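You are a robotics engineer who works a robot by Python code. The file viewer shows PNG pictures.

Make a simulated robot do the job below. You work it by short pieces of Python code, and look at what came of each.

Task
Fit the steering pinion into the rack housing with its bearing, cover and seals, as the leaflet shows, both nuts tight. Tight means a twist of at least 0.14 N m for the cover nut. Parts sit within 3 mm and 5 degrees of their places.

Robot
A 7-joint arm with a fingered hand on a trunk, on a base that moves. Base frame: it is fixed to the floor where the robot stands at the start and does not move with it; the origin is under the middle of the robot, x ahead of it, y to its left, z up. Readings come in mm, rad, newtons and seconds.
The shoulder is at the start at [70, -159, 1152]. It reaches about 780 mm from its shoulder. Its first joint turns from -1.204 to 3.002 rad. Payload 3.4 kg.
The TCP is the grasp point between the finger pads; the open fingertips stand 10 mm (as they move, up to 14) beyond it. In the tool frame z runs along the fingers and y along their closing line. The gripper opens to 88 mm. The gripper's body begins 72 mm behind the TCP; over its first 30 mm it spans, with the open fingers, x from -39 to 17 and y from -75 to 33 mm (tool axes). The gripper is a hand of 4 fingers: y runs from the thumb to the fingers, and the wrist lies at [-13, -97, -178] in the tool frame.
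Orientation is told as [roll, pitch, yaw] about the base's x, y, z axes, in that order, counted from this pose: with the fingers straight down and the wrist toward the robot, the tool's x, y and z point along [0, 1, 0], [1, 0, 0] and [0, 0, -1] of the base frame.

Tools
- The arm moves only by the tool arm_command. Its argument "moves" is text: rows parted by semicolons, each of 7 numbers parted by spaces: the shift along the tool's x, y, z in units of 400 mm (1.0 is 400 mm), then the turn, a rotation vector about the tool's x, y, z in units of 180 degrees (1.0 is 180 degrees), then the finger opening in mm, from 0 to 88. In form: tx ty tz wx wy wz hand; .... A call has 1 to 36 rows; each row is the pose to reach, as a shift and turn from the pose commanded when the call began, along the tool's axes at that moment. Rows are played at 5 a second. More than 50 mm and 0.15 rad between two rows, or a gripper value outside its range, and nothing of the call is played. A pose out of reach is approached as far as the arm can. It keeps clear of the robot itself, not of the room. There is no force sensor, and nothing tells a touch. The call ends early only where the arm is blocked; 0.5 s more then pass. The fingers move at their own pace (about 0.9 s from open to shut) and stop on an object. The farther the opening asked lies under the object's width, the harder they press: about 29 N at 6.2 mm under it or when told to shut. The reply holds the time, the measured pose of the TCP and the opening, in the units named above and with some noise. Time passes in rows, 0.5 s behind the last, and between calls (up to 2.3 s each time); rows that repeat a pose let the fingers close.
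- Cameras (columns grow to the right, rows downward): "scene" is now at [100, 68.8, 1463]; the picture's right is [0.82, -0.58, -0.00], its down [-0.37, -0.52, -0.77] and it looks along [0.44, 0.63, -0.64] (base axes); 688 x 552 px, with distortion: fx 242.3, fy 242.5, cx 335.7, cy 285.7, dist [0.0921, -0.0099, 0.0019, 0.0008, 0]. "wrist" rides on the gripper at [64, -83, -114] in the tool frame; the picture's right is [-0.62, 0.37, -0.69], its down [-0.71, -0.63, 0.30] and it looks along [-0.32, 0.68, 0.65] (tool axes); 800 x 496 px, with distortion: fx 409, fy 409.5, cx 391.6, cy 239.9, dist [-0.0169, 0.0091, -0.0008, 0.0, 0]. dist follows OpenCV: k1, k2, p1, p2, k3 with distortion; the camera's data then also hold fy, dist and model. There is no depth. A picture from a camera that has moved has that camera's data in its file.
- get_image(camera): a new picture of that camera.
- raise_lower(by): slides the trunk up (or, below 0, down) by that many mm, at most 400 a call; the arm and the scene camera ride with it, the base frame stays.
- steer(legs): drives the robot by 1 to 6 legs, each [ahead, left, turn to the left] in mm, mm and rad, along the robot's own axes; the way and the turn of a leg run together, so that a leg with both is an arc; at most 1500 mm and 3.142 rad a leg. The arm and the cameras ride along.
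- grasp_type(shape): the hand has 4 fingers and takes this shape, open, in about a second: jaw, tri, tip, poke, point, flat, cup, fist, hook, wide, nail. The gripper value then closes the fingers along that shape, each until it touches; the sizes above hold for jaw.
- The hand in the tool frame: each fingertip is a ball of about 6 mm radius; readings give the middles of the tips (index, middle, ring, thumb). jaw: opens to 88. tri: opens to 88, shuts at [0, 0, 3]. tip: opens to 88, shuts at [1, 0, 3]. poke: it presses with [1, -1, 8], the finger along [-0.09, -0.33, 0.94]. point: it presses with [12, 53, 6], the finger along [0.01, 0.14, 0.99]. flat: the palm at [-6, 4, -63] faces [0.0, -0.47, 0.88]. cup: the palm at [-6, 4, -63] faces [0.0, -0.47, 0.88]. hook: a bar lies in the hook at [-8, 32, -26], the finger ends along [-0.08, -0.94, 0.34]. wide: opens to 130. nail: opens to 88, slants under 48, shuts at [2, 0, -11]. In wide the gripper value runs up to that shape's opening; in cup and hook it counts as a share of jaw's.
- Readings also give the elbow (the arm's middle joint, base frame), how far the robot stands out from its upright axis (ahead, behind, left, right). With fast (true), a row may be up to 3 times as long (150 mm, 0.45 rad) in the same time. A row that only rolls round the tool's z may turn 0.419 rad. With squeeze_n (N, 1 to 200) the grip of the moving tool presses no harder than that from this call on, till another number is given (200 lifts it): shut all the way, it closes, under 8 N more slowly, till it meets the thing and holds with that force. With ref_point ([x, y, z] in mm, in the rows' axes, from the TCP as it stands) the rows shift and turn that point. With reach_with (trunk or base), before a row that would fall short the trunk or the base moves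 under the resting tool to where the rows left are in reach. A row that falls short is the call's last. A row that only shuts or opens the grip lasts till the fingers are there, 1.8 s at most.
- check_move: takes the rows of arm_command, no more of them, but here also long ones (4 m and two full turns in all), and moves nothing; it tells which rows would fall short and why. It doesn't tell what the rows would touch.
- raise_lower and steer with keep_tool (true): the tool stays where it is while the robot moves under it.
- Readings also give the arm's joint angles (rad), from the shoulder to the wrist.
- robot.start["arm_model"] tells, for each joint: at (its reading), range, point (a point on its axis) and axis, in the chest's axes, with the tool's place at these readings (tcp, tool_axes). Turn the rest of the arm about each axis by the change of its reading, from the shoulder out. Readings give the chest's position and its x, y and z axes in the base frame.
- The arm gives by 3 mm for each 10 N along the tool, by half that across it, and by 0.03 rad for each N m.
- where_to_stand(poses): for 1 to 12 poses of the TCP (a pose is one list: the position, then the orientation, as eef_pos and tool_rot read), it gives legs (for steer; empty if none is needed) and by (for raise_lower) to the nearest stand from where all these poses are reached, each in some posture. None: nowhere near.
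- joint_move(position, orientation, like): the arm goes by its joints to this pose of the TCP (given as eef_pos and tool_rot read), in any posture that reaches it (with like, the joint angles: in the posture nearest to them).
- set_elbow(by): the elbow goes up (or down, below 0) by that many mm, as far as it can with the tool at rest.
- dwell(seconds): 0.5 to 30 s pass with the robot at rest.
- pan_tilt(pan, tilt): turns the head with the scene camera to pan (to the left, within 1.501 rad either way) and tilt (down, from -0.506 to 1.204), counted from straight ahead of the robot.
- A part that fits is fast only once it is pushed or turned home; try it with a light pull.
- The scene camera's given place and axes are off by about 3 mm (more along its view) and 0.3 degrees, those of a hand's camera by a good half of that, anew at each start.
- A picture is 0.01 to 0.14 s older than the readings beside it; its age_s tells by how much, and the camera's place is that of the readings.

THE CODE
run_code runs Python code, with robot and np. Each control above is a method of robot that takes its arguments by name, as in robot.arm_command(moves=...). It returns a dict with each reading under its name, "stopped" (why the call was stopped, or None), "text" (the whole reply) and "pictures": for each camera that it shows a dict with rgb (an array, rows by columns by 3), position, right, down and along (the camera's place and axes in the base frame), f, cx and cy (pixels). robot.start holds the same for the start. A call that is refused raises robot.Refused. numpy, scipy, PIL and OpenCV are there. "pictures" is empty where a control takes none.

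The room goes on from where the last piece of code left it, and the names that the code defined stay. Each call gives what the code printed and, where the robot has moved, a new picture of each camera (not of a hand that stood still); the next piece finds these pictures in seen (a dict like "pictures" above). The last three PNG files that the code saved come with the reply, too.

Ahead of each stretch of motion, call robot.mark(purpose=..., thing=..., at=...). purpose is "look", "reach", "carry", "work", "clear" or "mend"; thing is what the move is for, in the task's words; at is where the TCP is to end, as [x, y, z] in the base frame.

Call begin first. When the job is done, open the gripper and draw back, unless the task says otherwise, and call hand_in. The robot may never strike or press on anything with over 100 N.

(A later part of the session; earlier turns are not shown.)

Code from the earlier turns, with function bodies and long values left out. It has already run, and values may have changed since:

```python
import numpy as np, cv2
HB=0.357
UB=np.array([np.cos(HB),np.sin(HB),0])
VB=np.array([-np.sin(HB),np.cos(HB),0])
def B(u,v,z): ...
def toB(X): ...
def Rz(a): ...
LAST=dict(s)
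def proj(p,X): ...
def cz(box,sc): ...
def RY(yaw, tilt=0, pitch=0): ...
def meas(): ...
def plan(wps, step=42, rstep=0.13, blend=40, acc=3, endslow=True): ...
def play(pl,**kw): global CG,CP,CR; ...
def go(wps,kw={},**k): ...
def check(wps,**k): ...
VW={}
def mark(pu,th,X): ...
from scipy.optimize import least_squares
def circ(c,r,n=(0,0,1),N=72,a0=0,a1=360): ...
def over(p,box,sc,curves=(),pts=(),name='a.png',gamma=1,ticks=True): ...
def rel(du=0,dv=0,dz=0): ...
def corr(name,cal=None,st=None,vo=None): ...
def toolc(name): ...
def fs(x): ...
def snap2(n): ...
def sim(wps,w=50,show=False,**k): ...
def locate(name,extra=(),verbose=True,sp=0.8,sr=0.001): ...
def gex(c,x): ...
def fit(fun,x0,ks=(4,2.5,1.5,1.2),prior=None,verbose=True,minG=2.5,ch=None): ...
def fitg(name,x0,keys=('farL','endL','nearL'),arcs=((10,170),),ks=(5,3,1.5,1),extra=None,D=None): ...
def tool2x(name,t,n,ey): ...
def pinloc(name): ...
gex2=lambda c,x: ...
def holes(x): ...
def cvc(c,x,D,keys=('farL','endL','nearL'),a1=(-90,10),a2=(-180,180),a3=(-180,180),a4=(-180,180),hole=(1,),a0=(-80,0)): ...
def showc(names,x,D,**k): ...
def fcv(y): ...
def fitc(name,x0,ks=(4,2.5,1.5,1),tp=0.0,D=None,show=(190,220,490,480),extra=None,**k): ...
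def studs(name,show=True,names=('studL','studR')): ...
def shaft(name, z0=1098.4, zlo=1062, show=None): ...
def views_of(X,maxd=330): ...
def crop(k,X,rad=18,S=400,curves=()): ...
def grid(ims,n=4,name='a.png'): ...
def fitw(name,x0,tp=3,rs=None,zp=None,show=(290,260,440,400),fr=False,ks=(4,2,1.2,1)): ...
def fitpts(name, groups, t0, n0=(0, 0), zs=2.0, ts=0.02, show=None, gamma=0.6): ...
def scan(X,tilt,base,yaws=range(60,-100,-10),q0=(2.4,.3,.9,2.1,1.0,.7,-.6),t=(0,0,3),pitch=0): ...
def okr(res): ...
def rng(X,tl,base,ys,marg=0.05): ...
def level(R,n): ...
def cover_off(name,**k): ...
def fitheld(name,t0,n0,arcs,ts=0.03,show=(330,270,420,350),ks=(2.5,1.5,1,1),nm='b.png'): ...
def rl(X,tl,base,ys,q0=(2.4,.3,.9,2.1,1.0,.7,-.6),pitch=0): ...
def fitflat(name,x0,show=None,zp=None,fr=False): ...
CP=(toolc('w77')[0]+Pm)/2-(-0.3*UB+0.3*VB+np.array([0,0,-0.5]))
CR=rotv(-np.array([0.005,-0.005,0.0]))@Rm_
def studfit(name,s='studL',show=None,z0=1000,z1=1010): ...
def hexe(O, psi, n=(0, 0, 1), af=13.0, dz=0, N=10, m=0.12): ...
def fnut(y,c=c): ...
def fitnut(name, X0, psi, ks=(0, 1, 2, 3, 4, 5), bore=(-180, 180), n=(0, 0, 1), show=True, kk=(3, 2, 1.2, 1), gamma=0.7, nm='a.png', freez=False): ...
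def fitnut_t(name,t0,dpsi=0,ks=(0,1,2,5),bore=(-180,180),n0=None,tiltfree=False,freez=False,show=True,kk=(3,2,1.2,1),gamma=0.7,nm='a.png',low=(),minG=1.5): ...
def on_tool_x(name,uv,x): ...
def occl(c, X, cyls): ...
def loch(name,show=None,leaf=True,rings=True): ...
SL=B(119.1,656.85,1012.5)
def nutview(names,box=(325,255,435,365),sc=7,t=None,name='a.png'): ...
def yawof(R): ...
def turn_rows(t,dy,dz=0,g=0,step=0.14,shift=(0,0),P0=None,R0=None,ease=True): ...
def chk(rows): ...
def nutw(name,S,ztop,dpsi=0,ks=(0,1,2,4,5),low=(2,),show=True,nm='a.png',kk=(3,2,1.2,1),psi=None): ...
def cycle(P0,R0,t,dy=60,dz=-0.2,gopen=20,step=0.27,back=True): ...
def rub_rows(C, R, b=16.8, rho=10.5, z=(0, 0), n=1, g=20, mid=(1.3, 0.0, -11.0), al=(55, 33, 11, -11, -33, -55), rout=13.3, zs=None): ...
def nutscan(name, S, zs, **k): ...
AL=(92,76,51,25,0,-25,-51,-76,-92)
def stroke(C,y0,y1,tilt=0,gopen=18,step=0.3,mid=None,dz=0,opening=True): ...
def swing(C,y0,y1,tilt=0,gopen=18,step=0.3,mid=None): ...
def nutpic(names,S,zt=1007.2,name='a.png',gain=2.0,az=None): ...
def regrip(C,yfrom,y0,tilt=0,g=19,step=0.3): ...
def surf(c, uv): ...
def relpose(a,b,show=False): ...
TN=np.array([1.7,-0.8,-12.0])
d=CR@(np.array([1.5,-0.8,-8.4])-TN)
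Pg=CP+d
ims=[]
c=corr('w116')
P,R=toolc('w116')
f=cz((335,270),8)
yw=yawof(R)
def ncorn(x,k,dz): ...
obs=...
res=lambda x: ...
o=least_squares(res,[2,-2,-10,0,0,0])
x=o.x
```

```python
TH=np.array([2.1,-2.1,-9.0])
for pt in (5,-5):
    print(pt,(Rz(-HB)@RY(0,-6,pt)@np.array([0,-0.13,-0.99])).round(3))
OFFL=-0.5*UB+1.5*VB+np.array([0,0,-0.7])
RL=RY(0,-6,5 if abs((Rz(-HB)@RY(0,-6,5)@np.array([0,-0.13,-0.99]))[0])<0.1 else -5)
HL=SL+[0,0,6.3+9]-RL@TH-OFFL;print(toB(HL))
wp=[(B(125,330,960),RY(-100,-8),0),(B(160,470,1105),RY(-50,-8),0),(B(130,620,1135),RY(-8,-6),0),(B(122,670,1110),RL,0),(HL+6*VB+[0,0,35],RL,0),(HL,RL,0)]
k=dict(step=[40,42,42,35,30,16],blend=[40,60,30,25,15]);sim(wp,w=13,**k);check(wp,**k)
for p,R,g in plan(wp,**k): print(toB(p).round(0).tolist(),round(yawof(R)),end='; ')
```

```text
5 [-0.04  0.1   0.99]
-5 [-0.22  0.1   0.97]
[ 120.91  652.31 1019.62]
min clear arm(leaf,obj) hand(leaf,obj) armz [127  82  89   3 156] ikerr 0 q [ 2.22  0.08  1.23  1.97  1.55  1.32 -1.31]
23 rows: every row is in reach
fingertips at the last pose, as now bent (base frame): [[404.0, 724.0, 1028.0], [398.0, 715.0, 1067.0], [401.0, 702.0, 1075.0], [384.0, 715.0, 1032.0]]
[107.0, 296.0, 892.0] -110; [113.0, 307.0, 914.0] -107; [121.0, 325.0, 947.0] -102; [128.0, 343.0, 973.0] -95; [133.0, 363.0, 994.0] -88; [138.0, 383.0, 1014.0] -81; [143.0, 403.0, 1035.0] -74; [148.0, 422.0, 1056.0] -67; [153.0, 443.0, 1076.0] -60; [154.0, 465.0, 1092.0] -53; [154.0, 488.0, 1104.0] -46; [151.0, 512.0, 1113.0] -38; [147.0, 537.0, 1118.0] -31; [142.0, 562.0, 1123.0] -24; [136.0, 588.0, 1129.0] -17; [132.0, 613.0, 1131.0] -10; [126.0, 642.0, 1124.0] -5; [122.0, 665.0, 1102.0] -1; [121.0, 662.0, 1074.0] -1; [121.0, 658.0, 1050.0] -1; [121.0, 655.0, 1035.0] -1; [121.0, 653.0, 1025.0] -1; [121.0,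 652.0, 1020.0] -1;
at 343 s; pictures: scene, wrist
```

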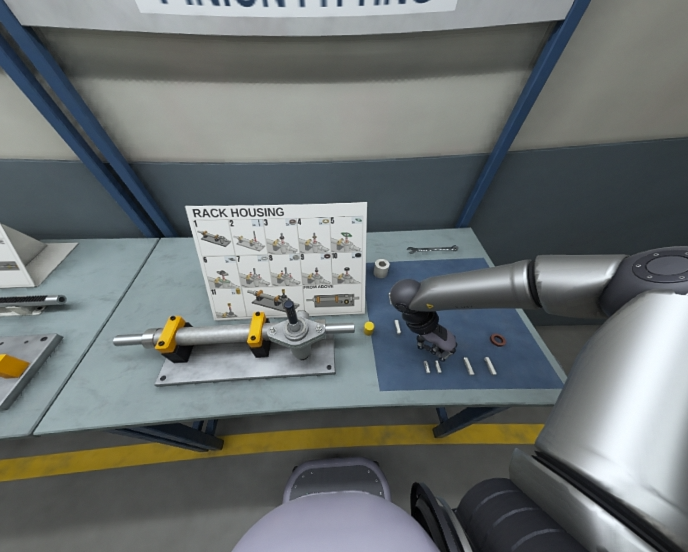

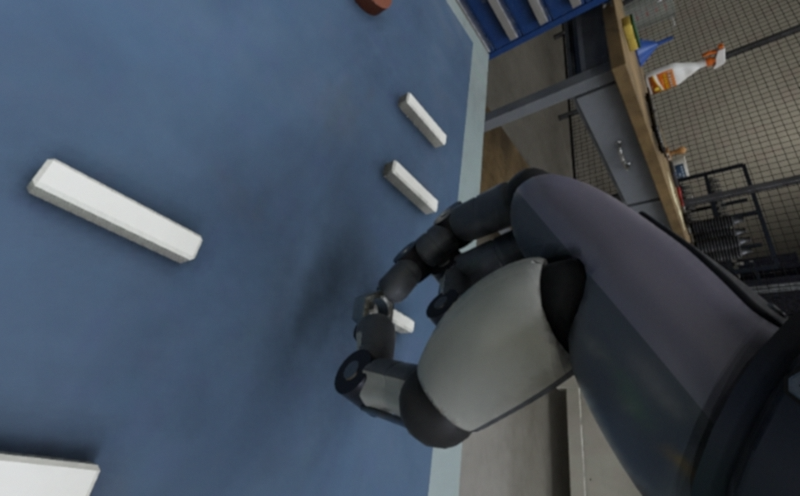

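```python
mark('carry','second nut',HL-[0,0,16])
go(wp,**k);snap2('117');print(LAST['fingertips']);loch('w117',show=(250,200,500,420))
im=over(corr('w117'),(315,265,425,365),10,name='b.png',gamma=0.8)
```

```text
t 348.5 tcp [ 121.08  654.56 1018.  ] meas-cmd [ 0.17  2.25 -1.62] rot [0.0066, -0.0091, 0.0009] w 7.6 q [2.232, 0.065, 1.225, 1.977, 1.548, 1.309, -1.297] chest z 1157.9
[[3.5, 9.3, -10.9], [-7.6, -2.4, -48.4], [-21.0, -4.4, -54.7], [2.6, -12.1, -11.9]]
loch w117 shift [ 0.6  -1.28 -1.16] pts 107 tool [ 120.    655.3  1019.05] off [-0.91  2.99 -0.58]
at 349 s; pictures: scene, wrist, a.png, b.png
```

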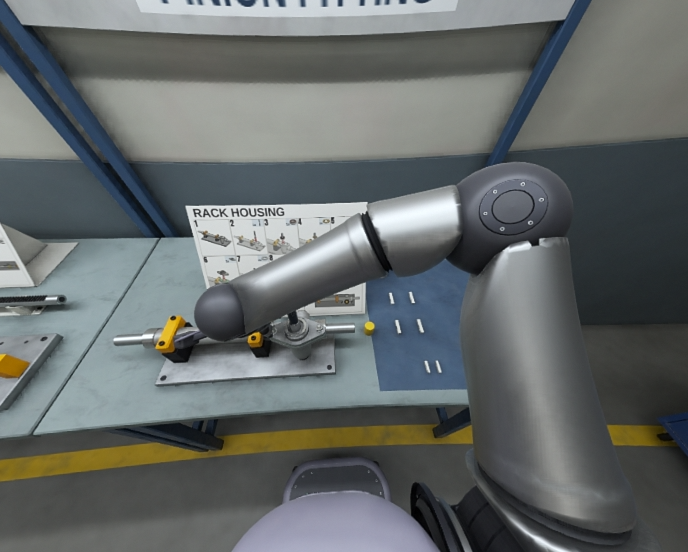

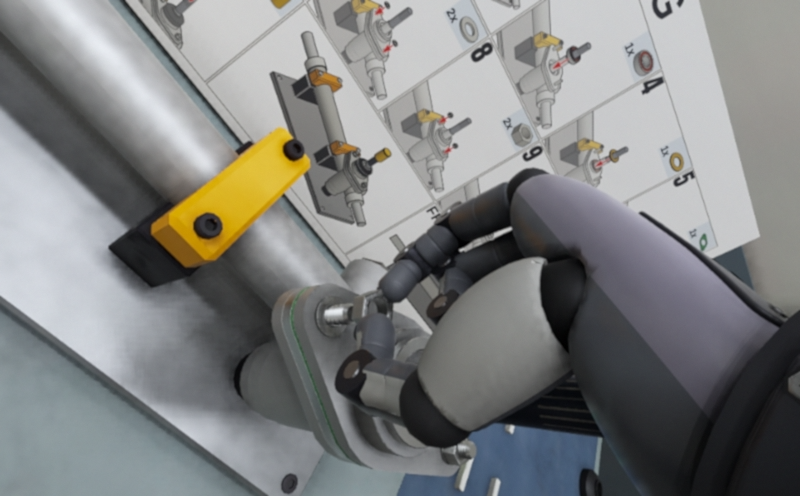

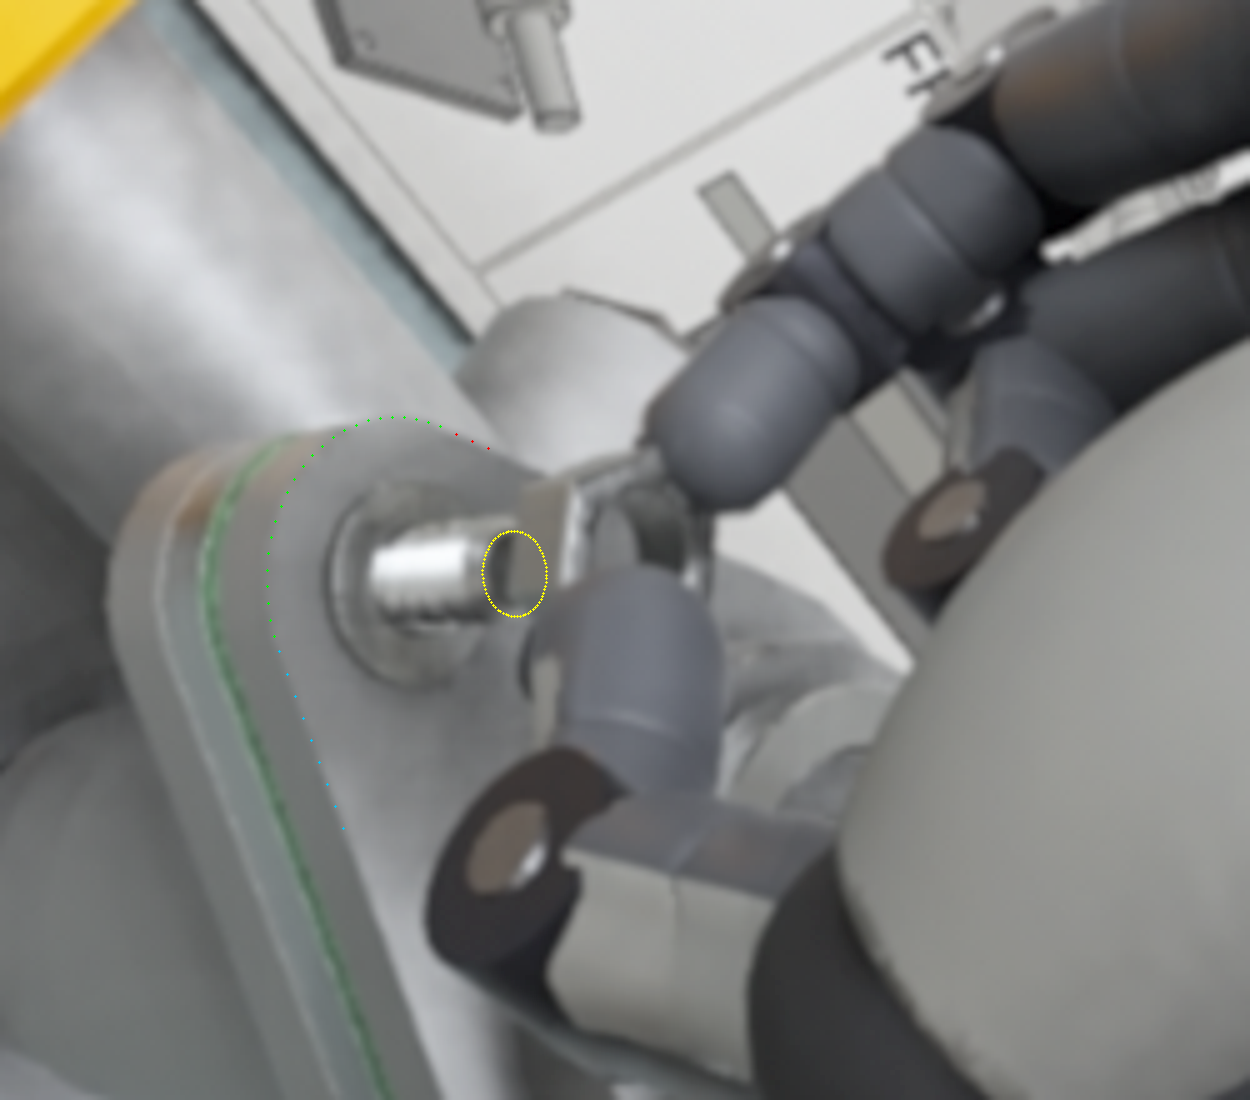

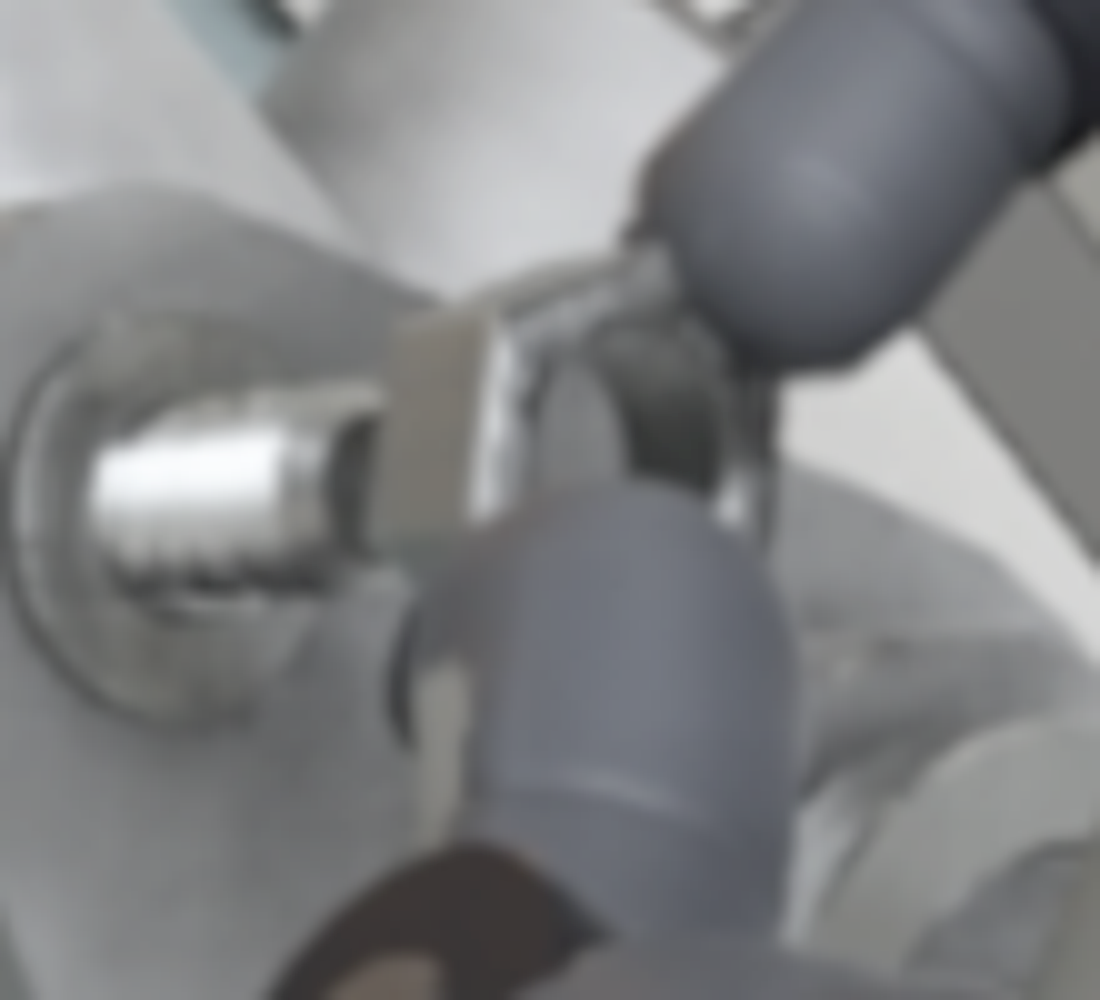

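```python
r=fitnut_t('w117',[2.1,-2.1,-9.0],0,ks=(1,2,5),low=(1,2),n0=[0,-0.13,-1],tiltfree=True,freez=True,kk=(2,1.2,1),minG=1.0)
r2=fitnut_t('w117',[2.1,-2.1,-9.0],0,ks=(1,2,5),low=(1,2),n0=[0,-0.13,-1],tiltfree=True,freez=False,kk=(2,1.2,1),minG=1.0,show=False)
r3=fitnut_t('w90',[1.7,-1.7,-11.7],0,ks=(1,2,5),low=(1,2),tiltfree=True,freez=True,kk=(2,1.2,1),minG=1.0,nm='b.png')
print(VW['w90']['rd']['fingertips'])
```

```text
fit [4.18, -4.24, -2.13, -2.94, 1.78, 5.53] n [(4, 10), (9, 10), (10, 10), (8, 10), (10, 10), (17, 40)] med 0.15 sd [0.34, 0.5, 1.13, 0.65, 1.07, 1.79]
in tool [  4.18  -4.24 -11.94] n [0.018, -0.074, -0.997] world [ 116.68  660.72 1030.77] flat az -2.6 hand yaw -0.5 n world [0.001, 0.121, 0.993]
fit [2.63, -2.07, -1.53, -0.0, 0.97, 2.51] n [(3, 10), (10, 10), (5, 10), (8, 10), (10, 10), (15, 40)] med 0.2 sd [0.06, 0.1, 1.43, 1.33, 1.27, 2.25]
in tool [ 2.63 -2.07 -9.  ] n [0.01, -0.104, -0.994] world [ 118.62  658.86 1027.86] flat az -2.0 hand yaw -0.5 n world [-0.029, 0.113, 0.993]
fit [2.12, -2.53, -1.03, -0.94, 2.04, 4.81] n [(8, 10), (10, 10), (10, 10), (6, 10), (8, 10), (25, 40)] med 0.18 sd [0.42, 0.62, 1.07, 0.76, 1.08, 1.59]
in tool [  2.12  -2.53 -12.64] n [0.033, 0.052, -0.998] world [ 115.73  559.83 1029.91] flat az 38.9 hand yaw 40.0 n world [0.024, 0.046, 0.999]
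[[3.7, 8.6, -10.3], [-8.1, -1.5, -48.0], [-21.7, -4.2, -54.4], [2.8, -13.2, -12.5]]
at 349 s; pictures: a.png, b.png
```

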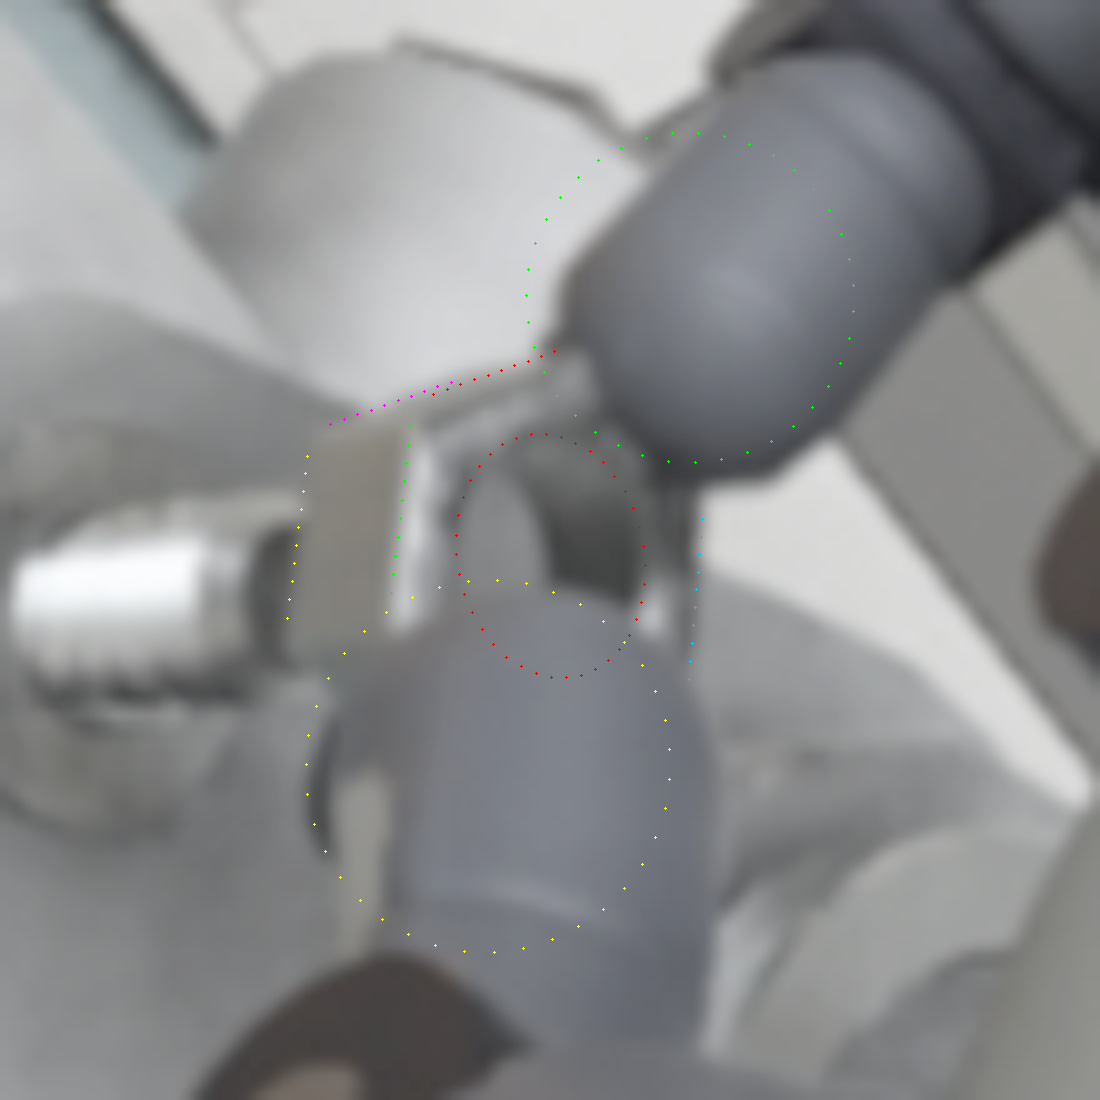

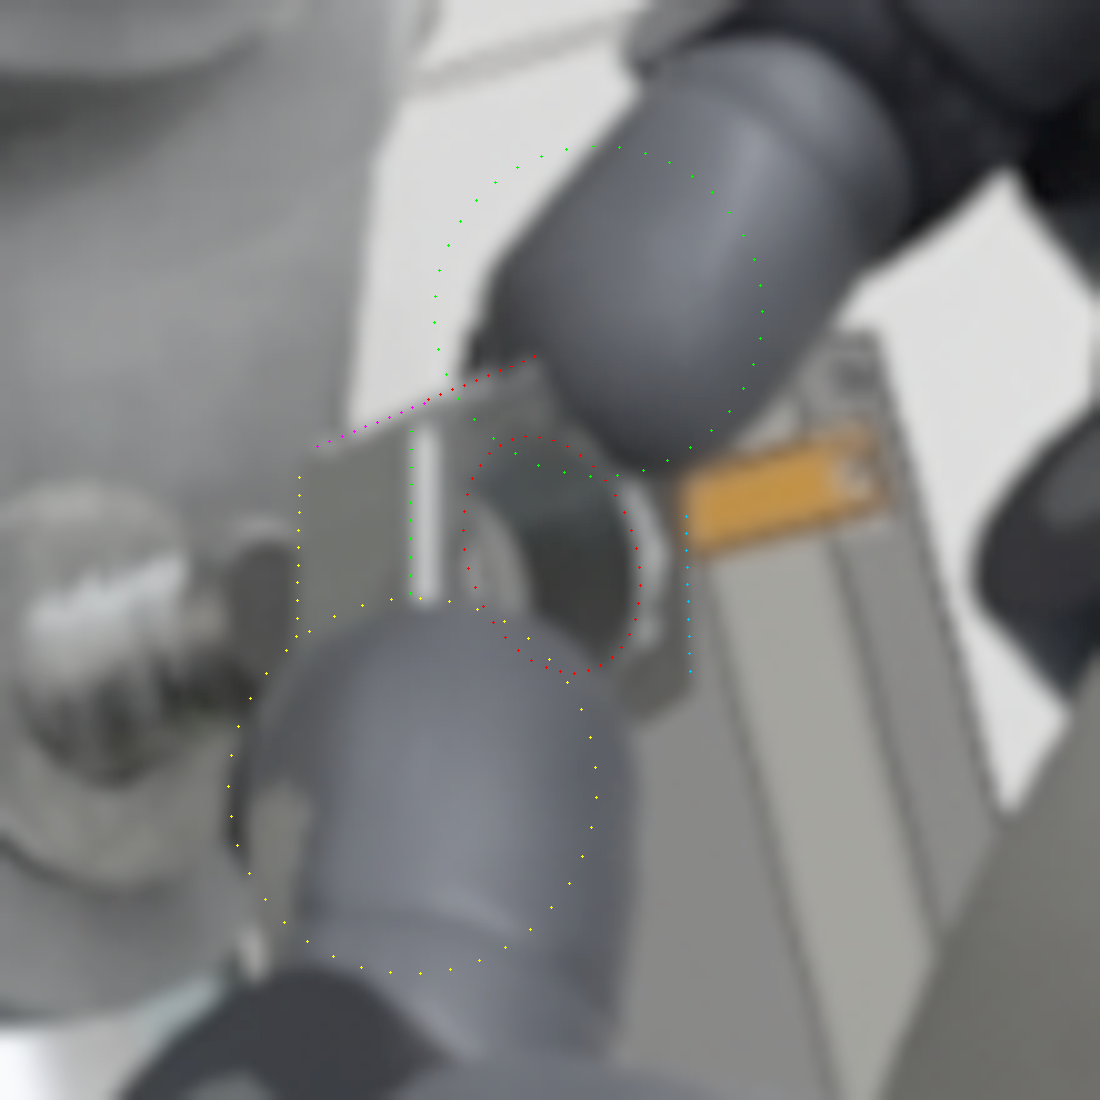

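```python
TH=np.array([2.6,-2.1,-9.0]);NH=np.array([0.012,-0.095,-1]);NH/=np.linalg.norm(NH);TBt=TH-6.3*NH
P,R=toolc('w117');dR=R@CR.T;o=0.65*(P-CP)+0.35*(meas()[0]-CP);print(toB(CP+o)-toB(CP))
y=studfit('w117',show=None,z0=1001.5,z1=1009)
Rt=RY(0,-3.5,5);print((Rz(-HB)@Rt@NH).round(3))
Rc_=dR.T@Rt;Pc=SL+[0,0,2.2]-Rt@TBt-o;print(toB(Pc)-toB(CP))
go([(Pc,Rc_,0)],step=5);snap2('118');loch('w118')
r2=fitnut_t('w118',TH,0,ks=(1,2,5),low=(1,2),n0=NH,tiltfree=True,freez=False,kk=(2,1.2,1),minG=1.0,show=False)
P,R=toolc('w118');print('nut bottom',toB(P+R@(r2[0]-6.3*r2[1])),'stud',toB(SL))
over(corr('w118'),(315,265,425,365),10,[circ(SL,3.2),circ(P+R@(r2[0]-6.3*r2[1]),4.15,R@r2[1]),circ(P+R@r2[0],4.15,R@r2[1]),circ(np.r_[SL[:2],1000.5],8)],gamma=0.8)
```

```text
[-0.53  2.73 -0.94]
fit [118.06, 658.63, 3.74, 3.25] n [(15, 20), (14, 20), (7, 30)] med 0.24 sd [0.12, 0.14, 0.05, 0.04]
stud off [-0.96  1.78]
[-0.01  0.07  1.  ]
[-0.02 -0.88 -6.67]
t 349.8 tcp [ 120.6   653.56 1011.5 ] meas-cmd [-0.29  2.14 -1.45] rot [-0.0005, -0.0083, 0.0018] w 7.6 q [2.215, 0.093, 1.215, 2.002, 1.522, 1.272, -1.272] chest z 1157.9
loch w118 shift [ 0.69 -1.55 -1.25] pts 95 tool [ 119.67  653.96 1012.78] off [-1.22  2.54 -0.17]
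fit [2.55, -2.35, 1.41, 0.0, -4.61, -7.5] n [(8, 10), (10, 10), (1, 10), (9, 10), (6, 10), (12, 40)] med 0.17 sd [0.04, 0.08, 1.38, 1.33, 1.18, 1.94]
in tool [ 2.55 -2.35 -9.  ] n [-0.034, -0.168, -0.985] world [ 118.13  657.09 1021.77] flat az 1.2 hand yaw -0.2 n world [-0.079, 0.031, 0.996]
nut bottom [ 118.62  656.9  1015.49] stud [ 119.1   656.85 1012.5 ]
at 350 s; pictures: scene, wrist, a.png
```

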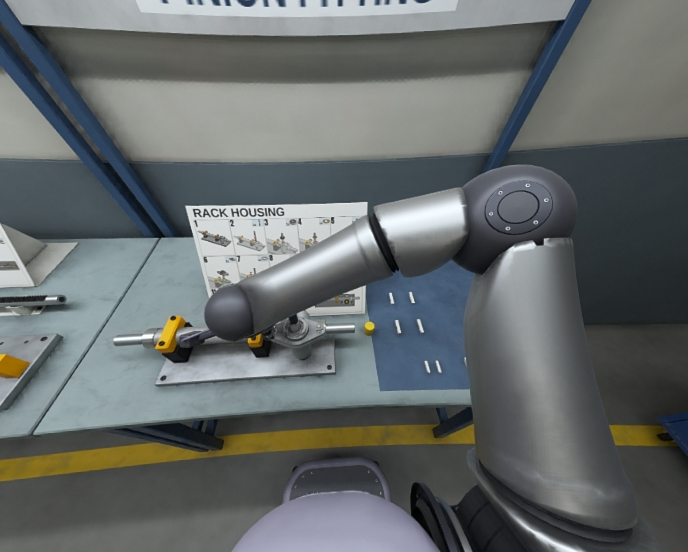

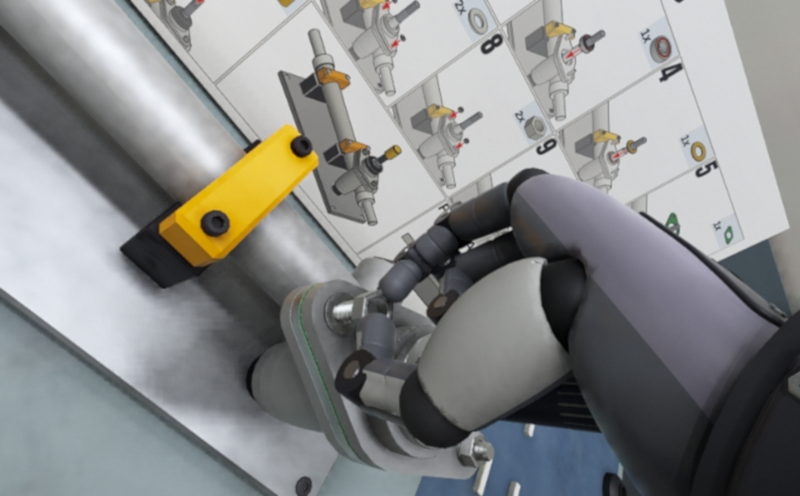

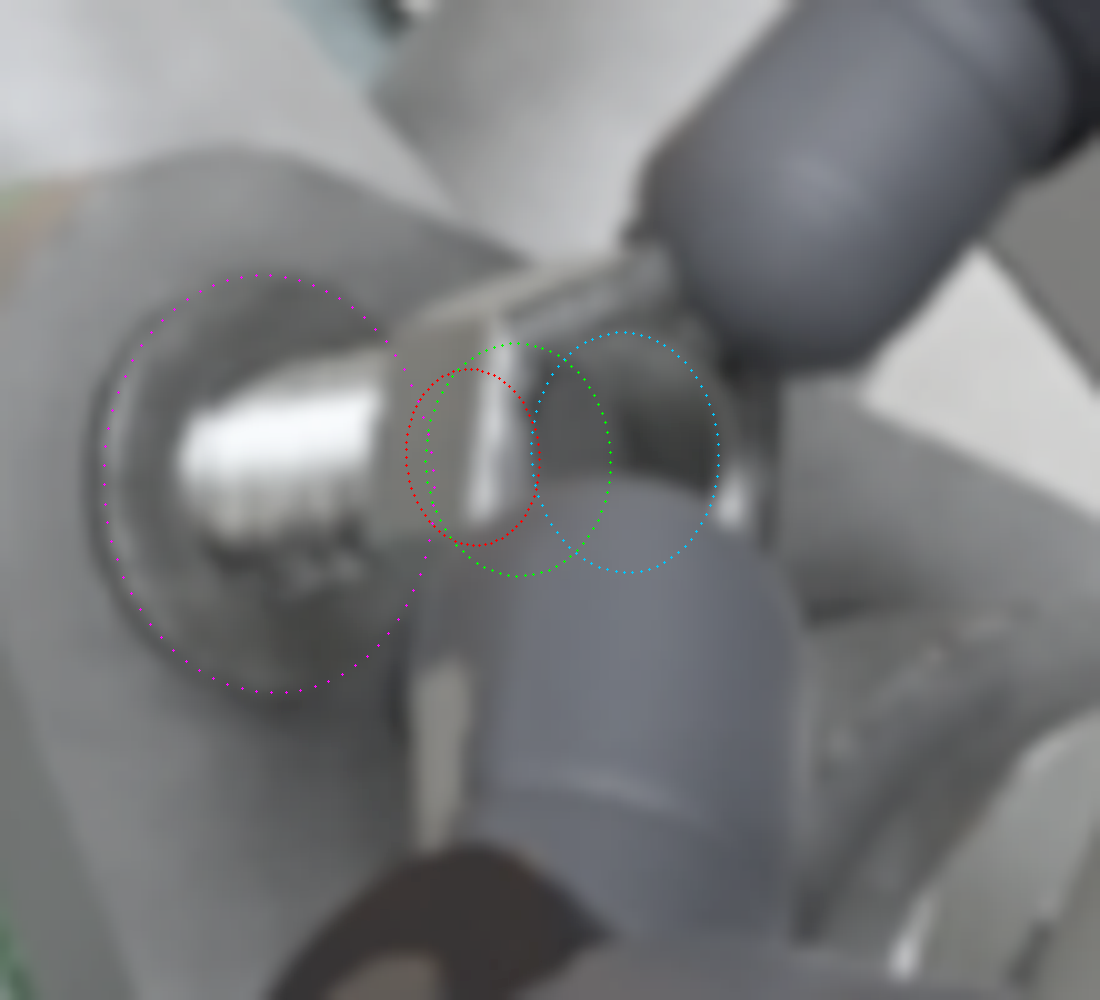

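```python
play([(rel(0.3,0,-2),CR,0),(rel(0.3,0,-4.3),CR,0),(rel(0.3,0,-6.5),CR,0)]);snap2('119');loch('w119');print(LAST['fingertips'])
r2=fitnut_t('w119',TH,0,ks=(1,2,5),low=(1,2),n0=NH,tiltfree=True,freez=False,kk=(2,1.2,1),minG=1.0,show=False)
P,R=toolc('w119');print('nut bottom',toB(P+R@(r2[0]-6.3*r2[1])),'stud',toB(SL))
_=over(corr('w119'),(315,265,425,365),10,[circ(SL,3.2),circ(P+R@r2[0],4.15,R@r2[1]),circ(np.r_[SL[:2],1000.5],8)],gamma=0.8)
```

```text
t 350.7 tcp [ 121.75  654.63 1006.5 ] meas-cmd [0.56 3.21 0.05] rot [0.0002, -0.0102, 0.0018] w 7.6 q [2.208, 0.086, 1.204, 2.005, 1.508, 1.265, -1.26] chest z 1157.9
loch w119 shift [ 0.6  -0.82 -0.18] pts 89 tool [ 120.19  653.6  1005.82] off [-1.    2.17 -0.63]
[[3.5, 9.3, -10.9], [-7.6, -2.4, -48.4], [-21.0, -4.4, -54.7], [1.4, -12.6, -11.3]]
fit [2.78, -1.73, -0.27, -0.0, -1.61, 2.39] n [(2, 10), (10, 10), (1, 10), (10, 10), (7, 10), (23, 40)] med 0.15 sd [0.05, 0.08, 1.35, 1.33, 1.16, 1.99]
in tool [ 2.78 -1.73 -9.  ] n [-0.004, -0.071, -0.997] world [ 119.25  656.96 1014.74] flat az -0.5 hand yaw -0.3 n world [0.016, 0.06, 0.998]
nut bottom [ 119.14  656.58 1008.45] stud [ 119.1   656.85 1012.5 ]
at 351 s; pictures: scene, wrist, a.png
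```

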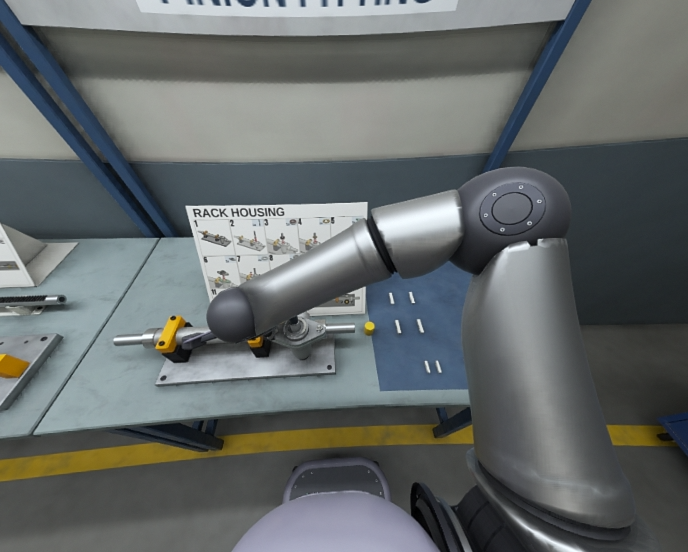

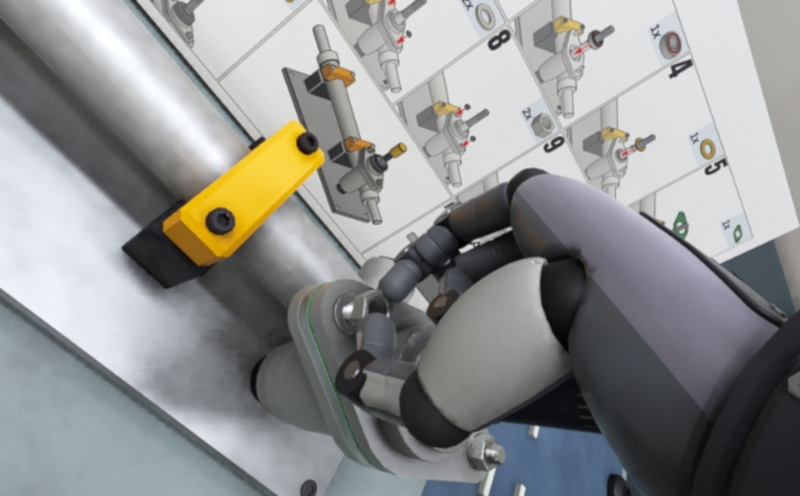

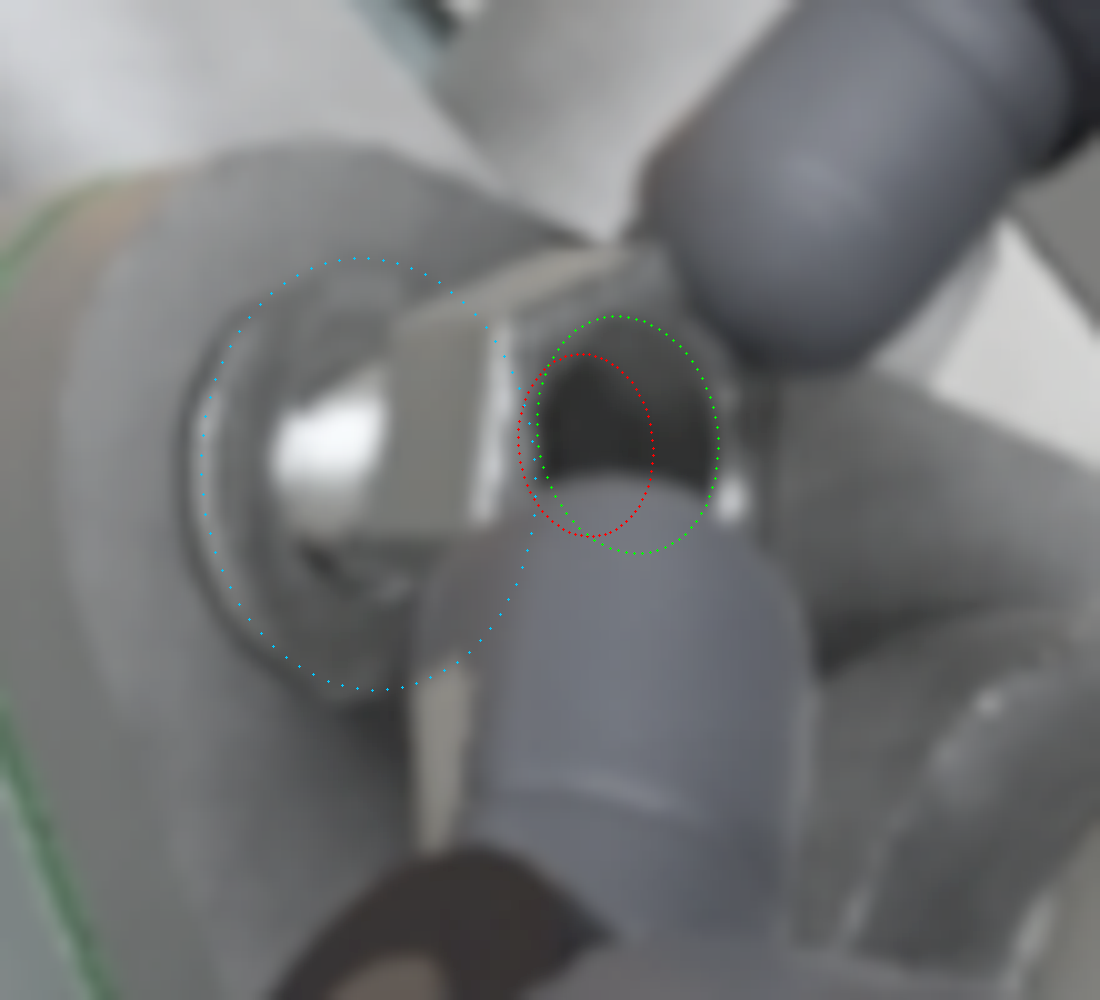

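```python
tn=np.array([2.75,-1.8,-9.0]);CL=CP+CR@tn;print(toB(CL),toB(SL)-toB(CL))
mark('work','second nut',rel(0,0,-4.5))
rows=[(rel(0,0,-2.2),CR,0),(rel(0,0,-4.2),CR,0)]
C=CL+[0,0,-4.6]
for yw,tl in ((-5,-4.5),(-12,-6),(-19,-8),(-23,-9)):
    R=RY(yw,tl,4.5);rows.append((C-R@tn,R,0))
chk(rows);play(rows);snap2('120');loch('w120');print(LAST['fingertips'])
y=nutscan('w120',SL,np.arange(1009.5,1014,0.25))
```

```text
[ 120.28  654.74 1015.4 ] [-1.18  2.11 -2.9 ]
6 every row is in reach
t 352.4 tcp [ 119.76  653.02 1003.3 ] meas-cmd [0.09 2.52 1.08] rot [0.0042, -0.0068, 0.0064] w 7.6 q [2.204, -0.084, 1.192, 1.817, 1.71, 1.485, -1.031] chest z 1157.9
loch w120 shift [ 0.43 -1.77 -0.92] pts 27 tool [ 118.97  653.73 1004.15] off [-0.7   3.23  1.92]
[[2.7, 7.9, -10.3], [-7.6, -2.4, -48.4], [-21.0, -4.4, -54.7], [1.1, -12.6, -11.5]]
[(np.float64(24.2), np.float64(1012.5), 6), (np.float64(24.0), np.float64(1012.2), 6), (np.float64(23.8), np.float64(1012.5), 9)]
nut w120 top 1012.43 flat-hand 3.5 flat az -19.8 slack -0.5 in tool [ 1.96 -1.36 -8.61]
at 352 s; pictures: scene, wrist, a.png
```

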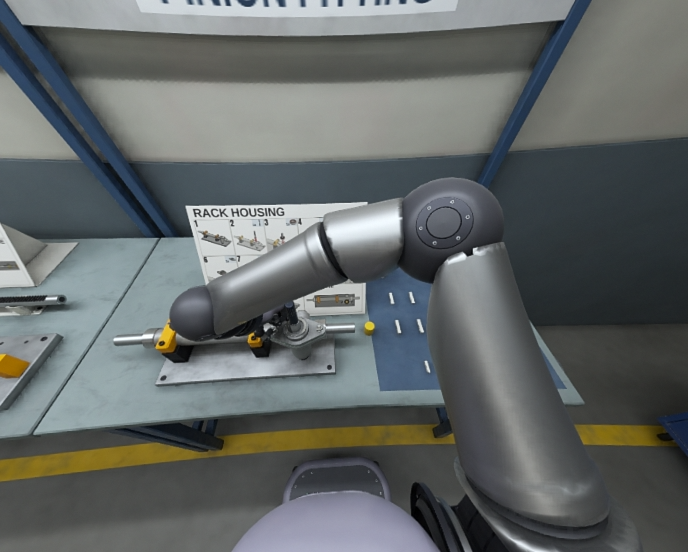

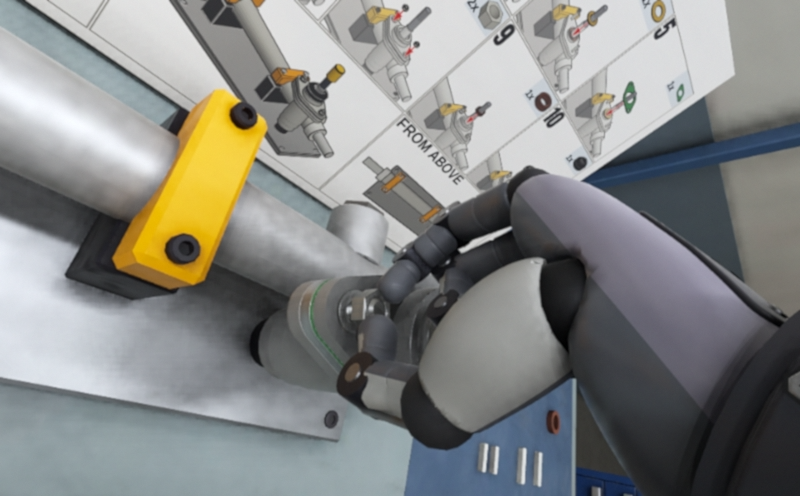

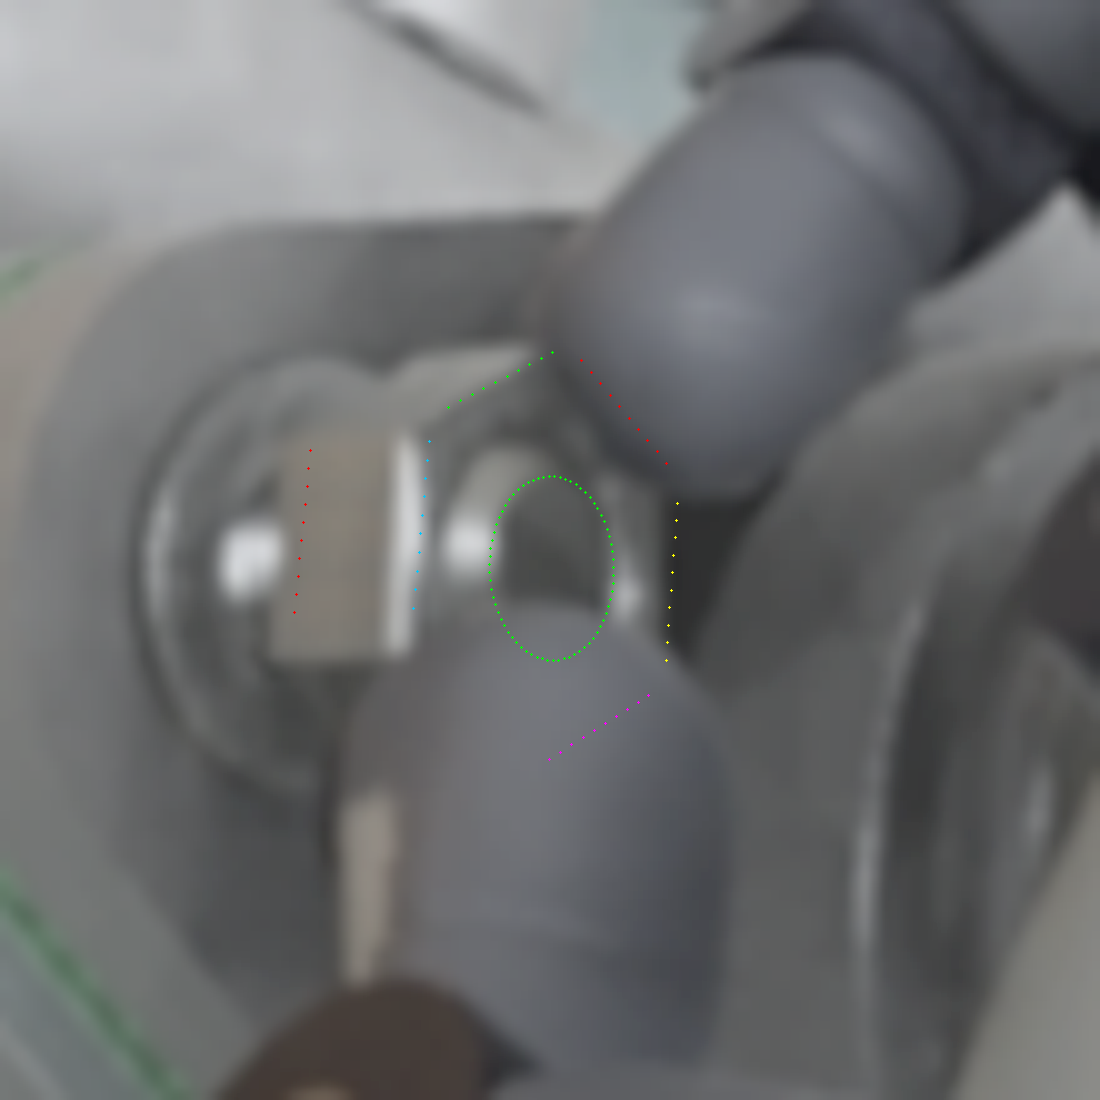

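```python
RR=RY(0,-20);CLc=B(120.1,654.65,0);MR=np.array([1.3,0,-11.0])
def rubs(z0,z1,n,rho=9.9):
    rows=rub_rows(CLc,RR,rho=rho,z=(z0,z1),n=n,al=AL);p,R,g=rows[0];return rows[1:]+[(p+[0,0,z1-z0],R,g)],rows[0]
rows,first=rubs(1009.8,1009.4,2)
C=CLc+[0,0,1009.8]
lead=[(CP.copy(),CR.copy(),20)]
for yw,tl,pt,ox,oy in ((-18,-12,3,0,0),(-12,-15,2,3,0),(-6,-18,1,9,0),(0,-20,0,14,-5)):
    R=RY(yw,tl,pt);lead.append((C+ox*VB+oy*UB-R@MR,R,20))
lead.append(first)
al_=lead+rows[:18];chk(al_);print([toB(p).round(1).tolist() for p,_,_ in al_])
mark('work','second nut',al_[-1][0]);play(al_)
snap2('121');loch('w121');nutpic(['w121'],SL,1011)
```

```text
24 every row is in reach
[[119.7, 650.5, 1002.2], [118.5, 651.4, 999.3], [118.9, 653.7, 999.5], [119.4, 659.1, 999.7], [115.1, 663.7, 999.9], [102.8, 663.0, 999.9], [105.7, 659.3, 999.9], [109.5, 657.4, 999.9], [112.3, 653.9, 999.9], [113.2, 649.7, 999.9], [112.3, 645.5, 999.9], [109.5, 642.0, 999.8], [105.7, 640.1, 999.8], [102.8, 636.4, 999.8], [137.4, 636.4, 999.8], [134.5, 640.1, 999.8], [130.7, 642.0, 999.8], [127.9, 645.5, 999.8], [127.0, 649.7, 999.8], [127.9, 653.9, 999.7], [130.7, 657.4, 999.7], [134.5, 659.3, 999.7], [137.4, 663.0, 999.7], [102.8, 663.0, 999.7]]
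t 358.4 tcp [102.14 666.74 998.5 ] meas-cmd [-0.69  3.78 -1.2 ] rot [0.0026, -0.0097, 0.001] w 19.2 q [2.241, -0.187, 1.206, 1.878, 1.58, 1.477, -1.297] chest z 1157.9
loch w121 shift [0. 0. 0.] pts 0 tool [102.35 664.42 998.5 ] off [-0.49  1.46 -1.2 ]
at 358 s; pictures: scene, wrist, a.png
```

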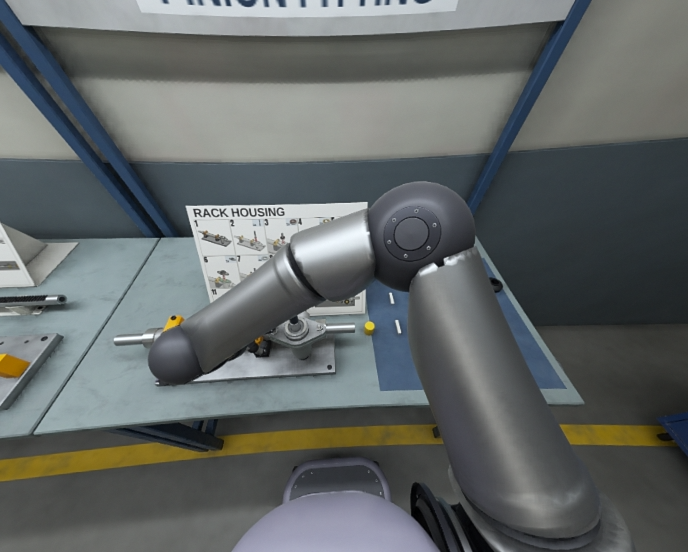

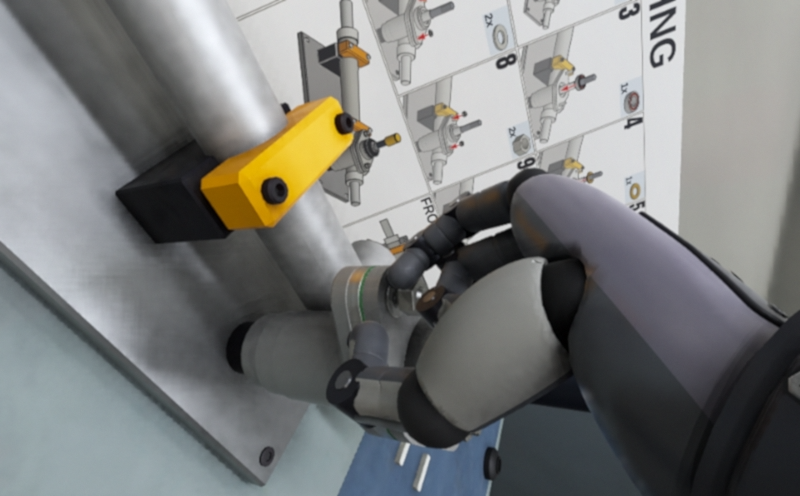

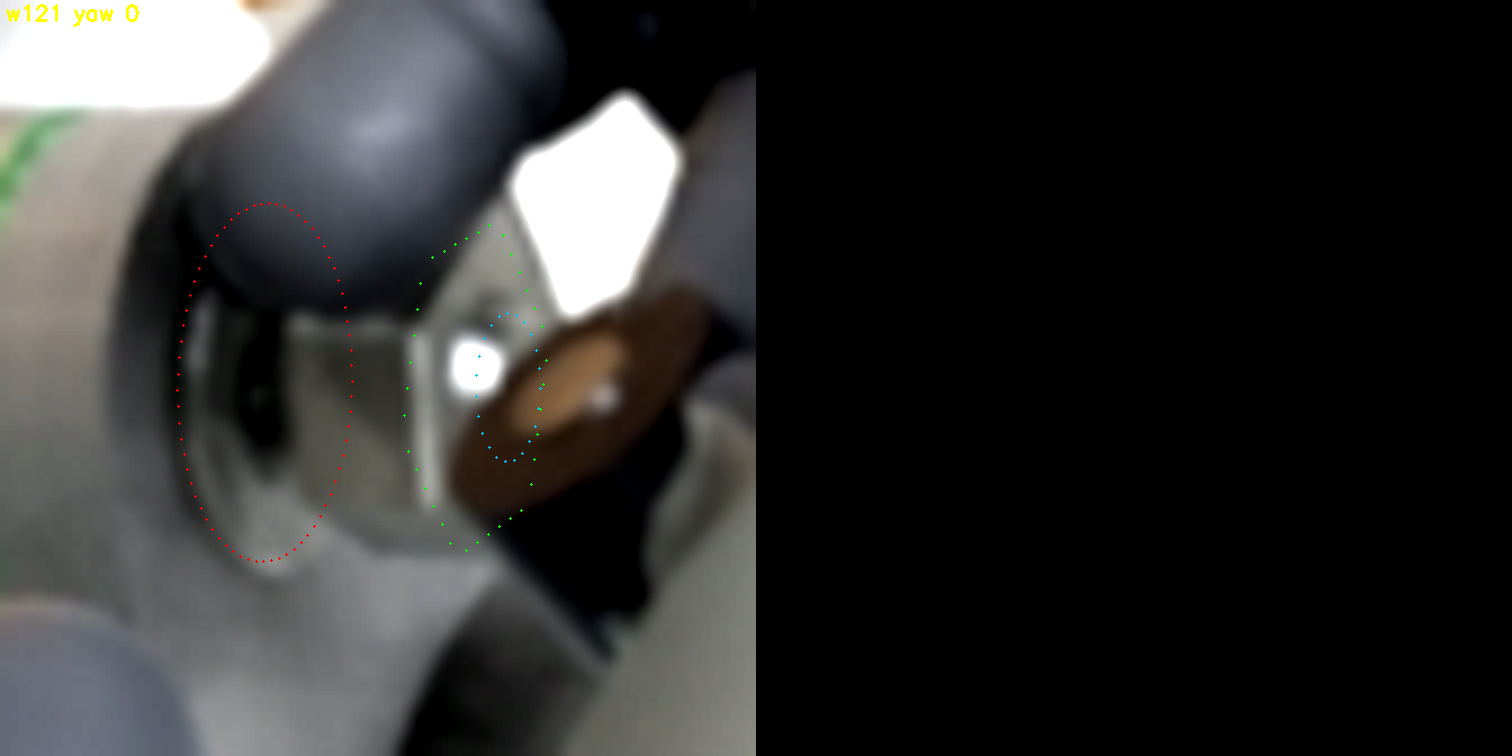

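```python
rows,_=rubs(1009.7,1009.2,2);play(rows);snap2('122');locate('w122',verbose=False)
rows,_=rubs(1009.2,1008.8,2);play(rows);snap2('123');locate('w123',verbose=False)
nutpic(['w121','w122','w123'],SL,1011)
```

```text
t 366.2 tcp [101.78 666.34 998.4 ] meas-cmd [-1.05  3.39 -0.91] rot [0.0026, -0.0097, 0.001] w 20.3 q [2.241, -0.183, 1.208, 1.883, 1.58, 1.478, -1.293] chest z 1157.6
t 374.1 tcp [103.21 665.6  997.8 ] meas-cmd [ 0.37  2.64 -1.11] rot [0.0026, -0.0097, 0.001] w 20.4 q [2.238, -0.185, 1.204, 1.88, 1.576, 1.478, -1.295] chest z 1157.6
at 374 s; pictures: scene, wrist, a.png
```

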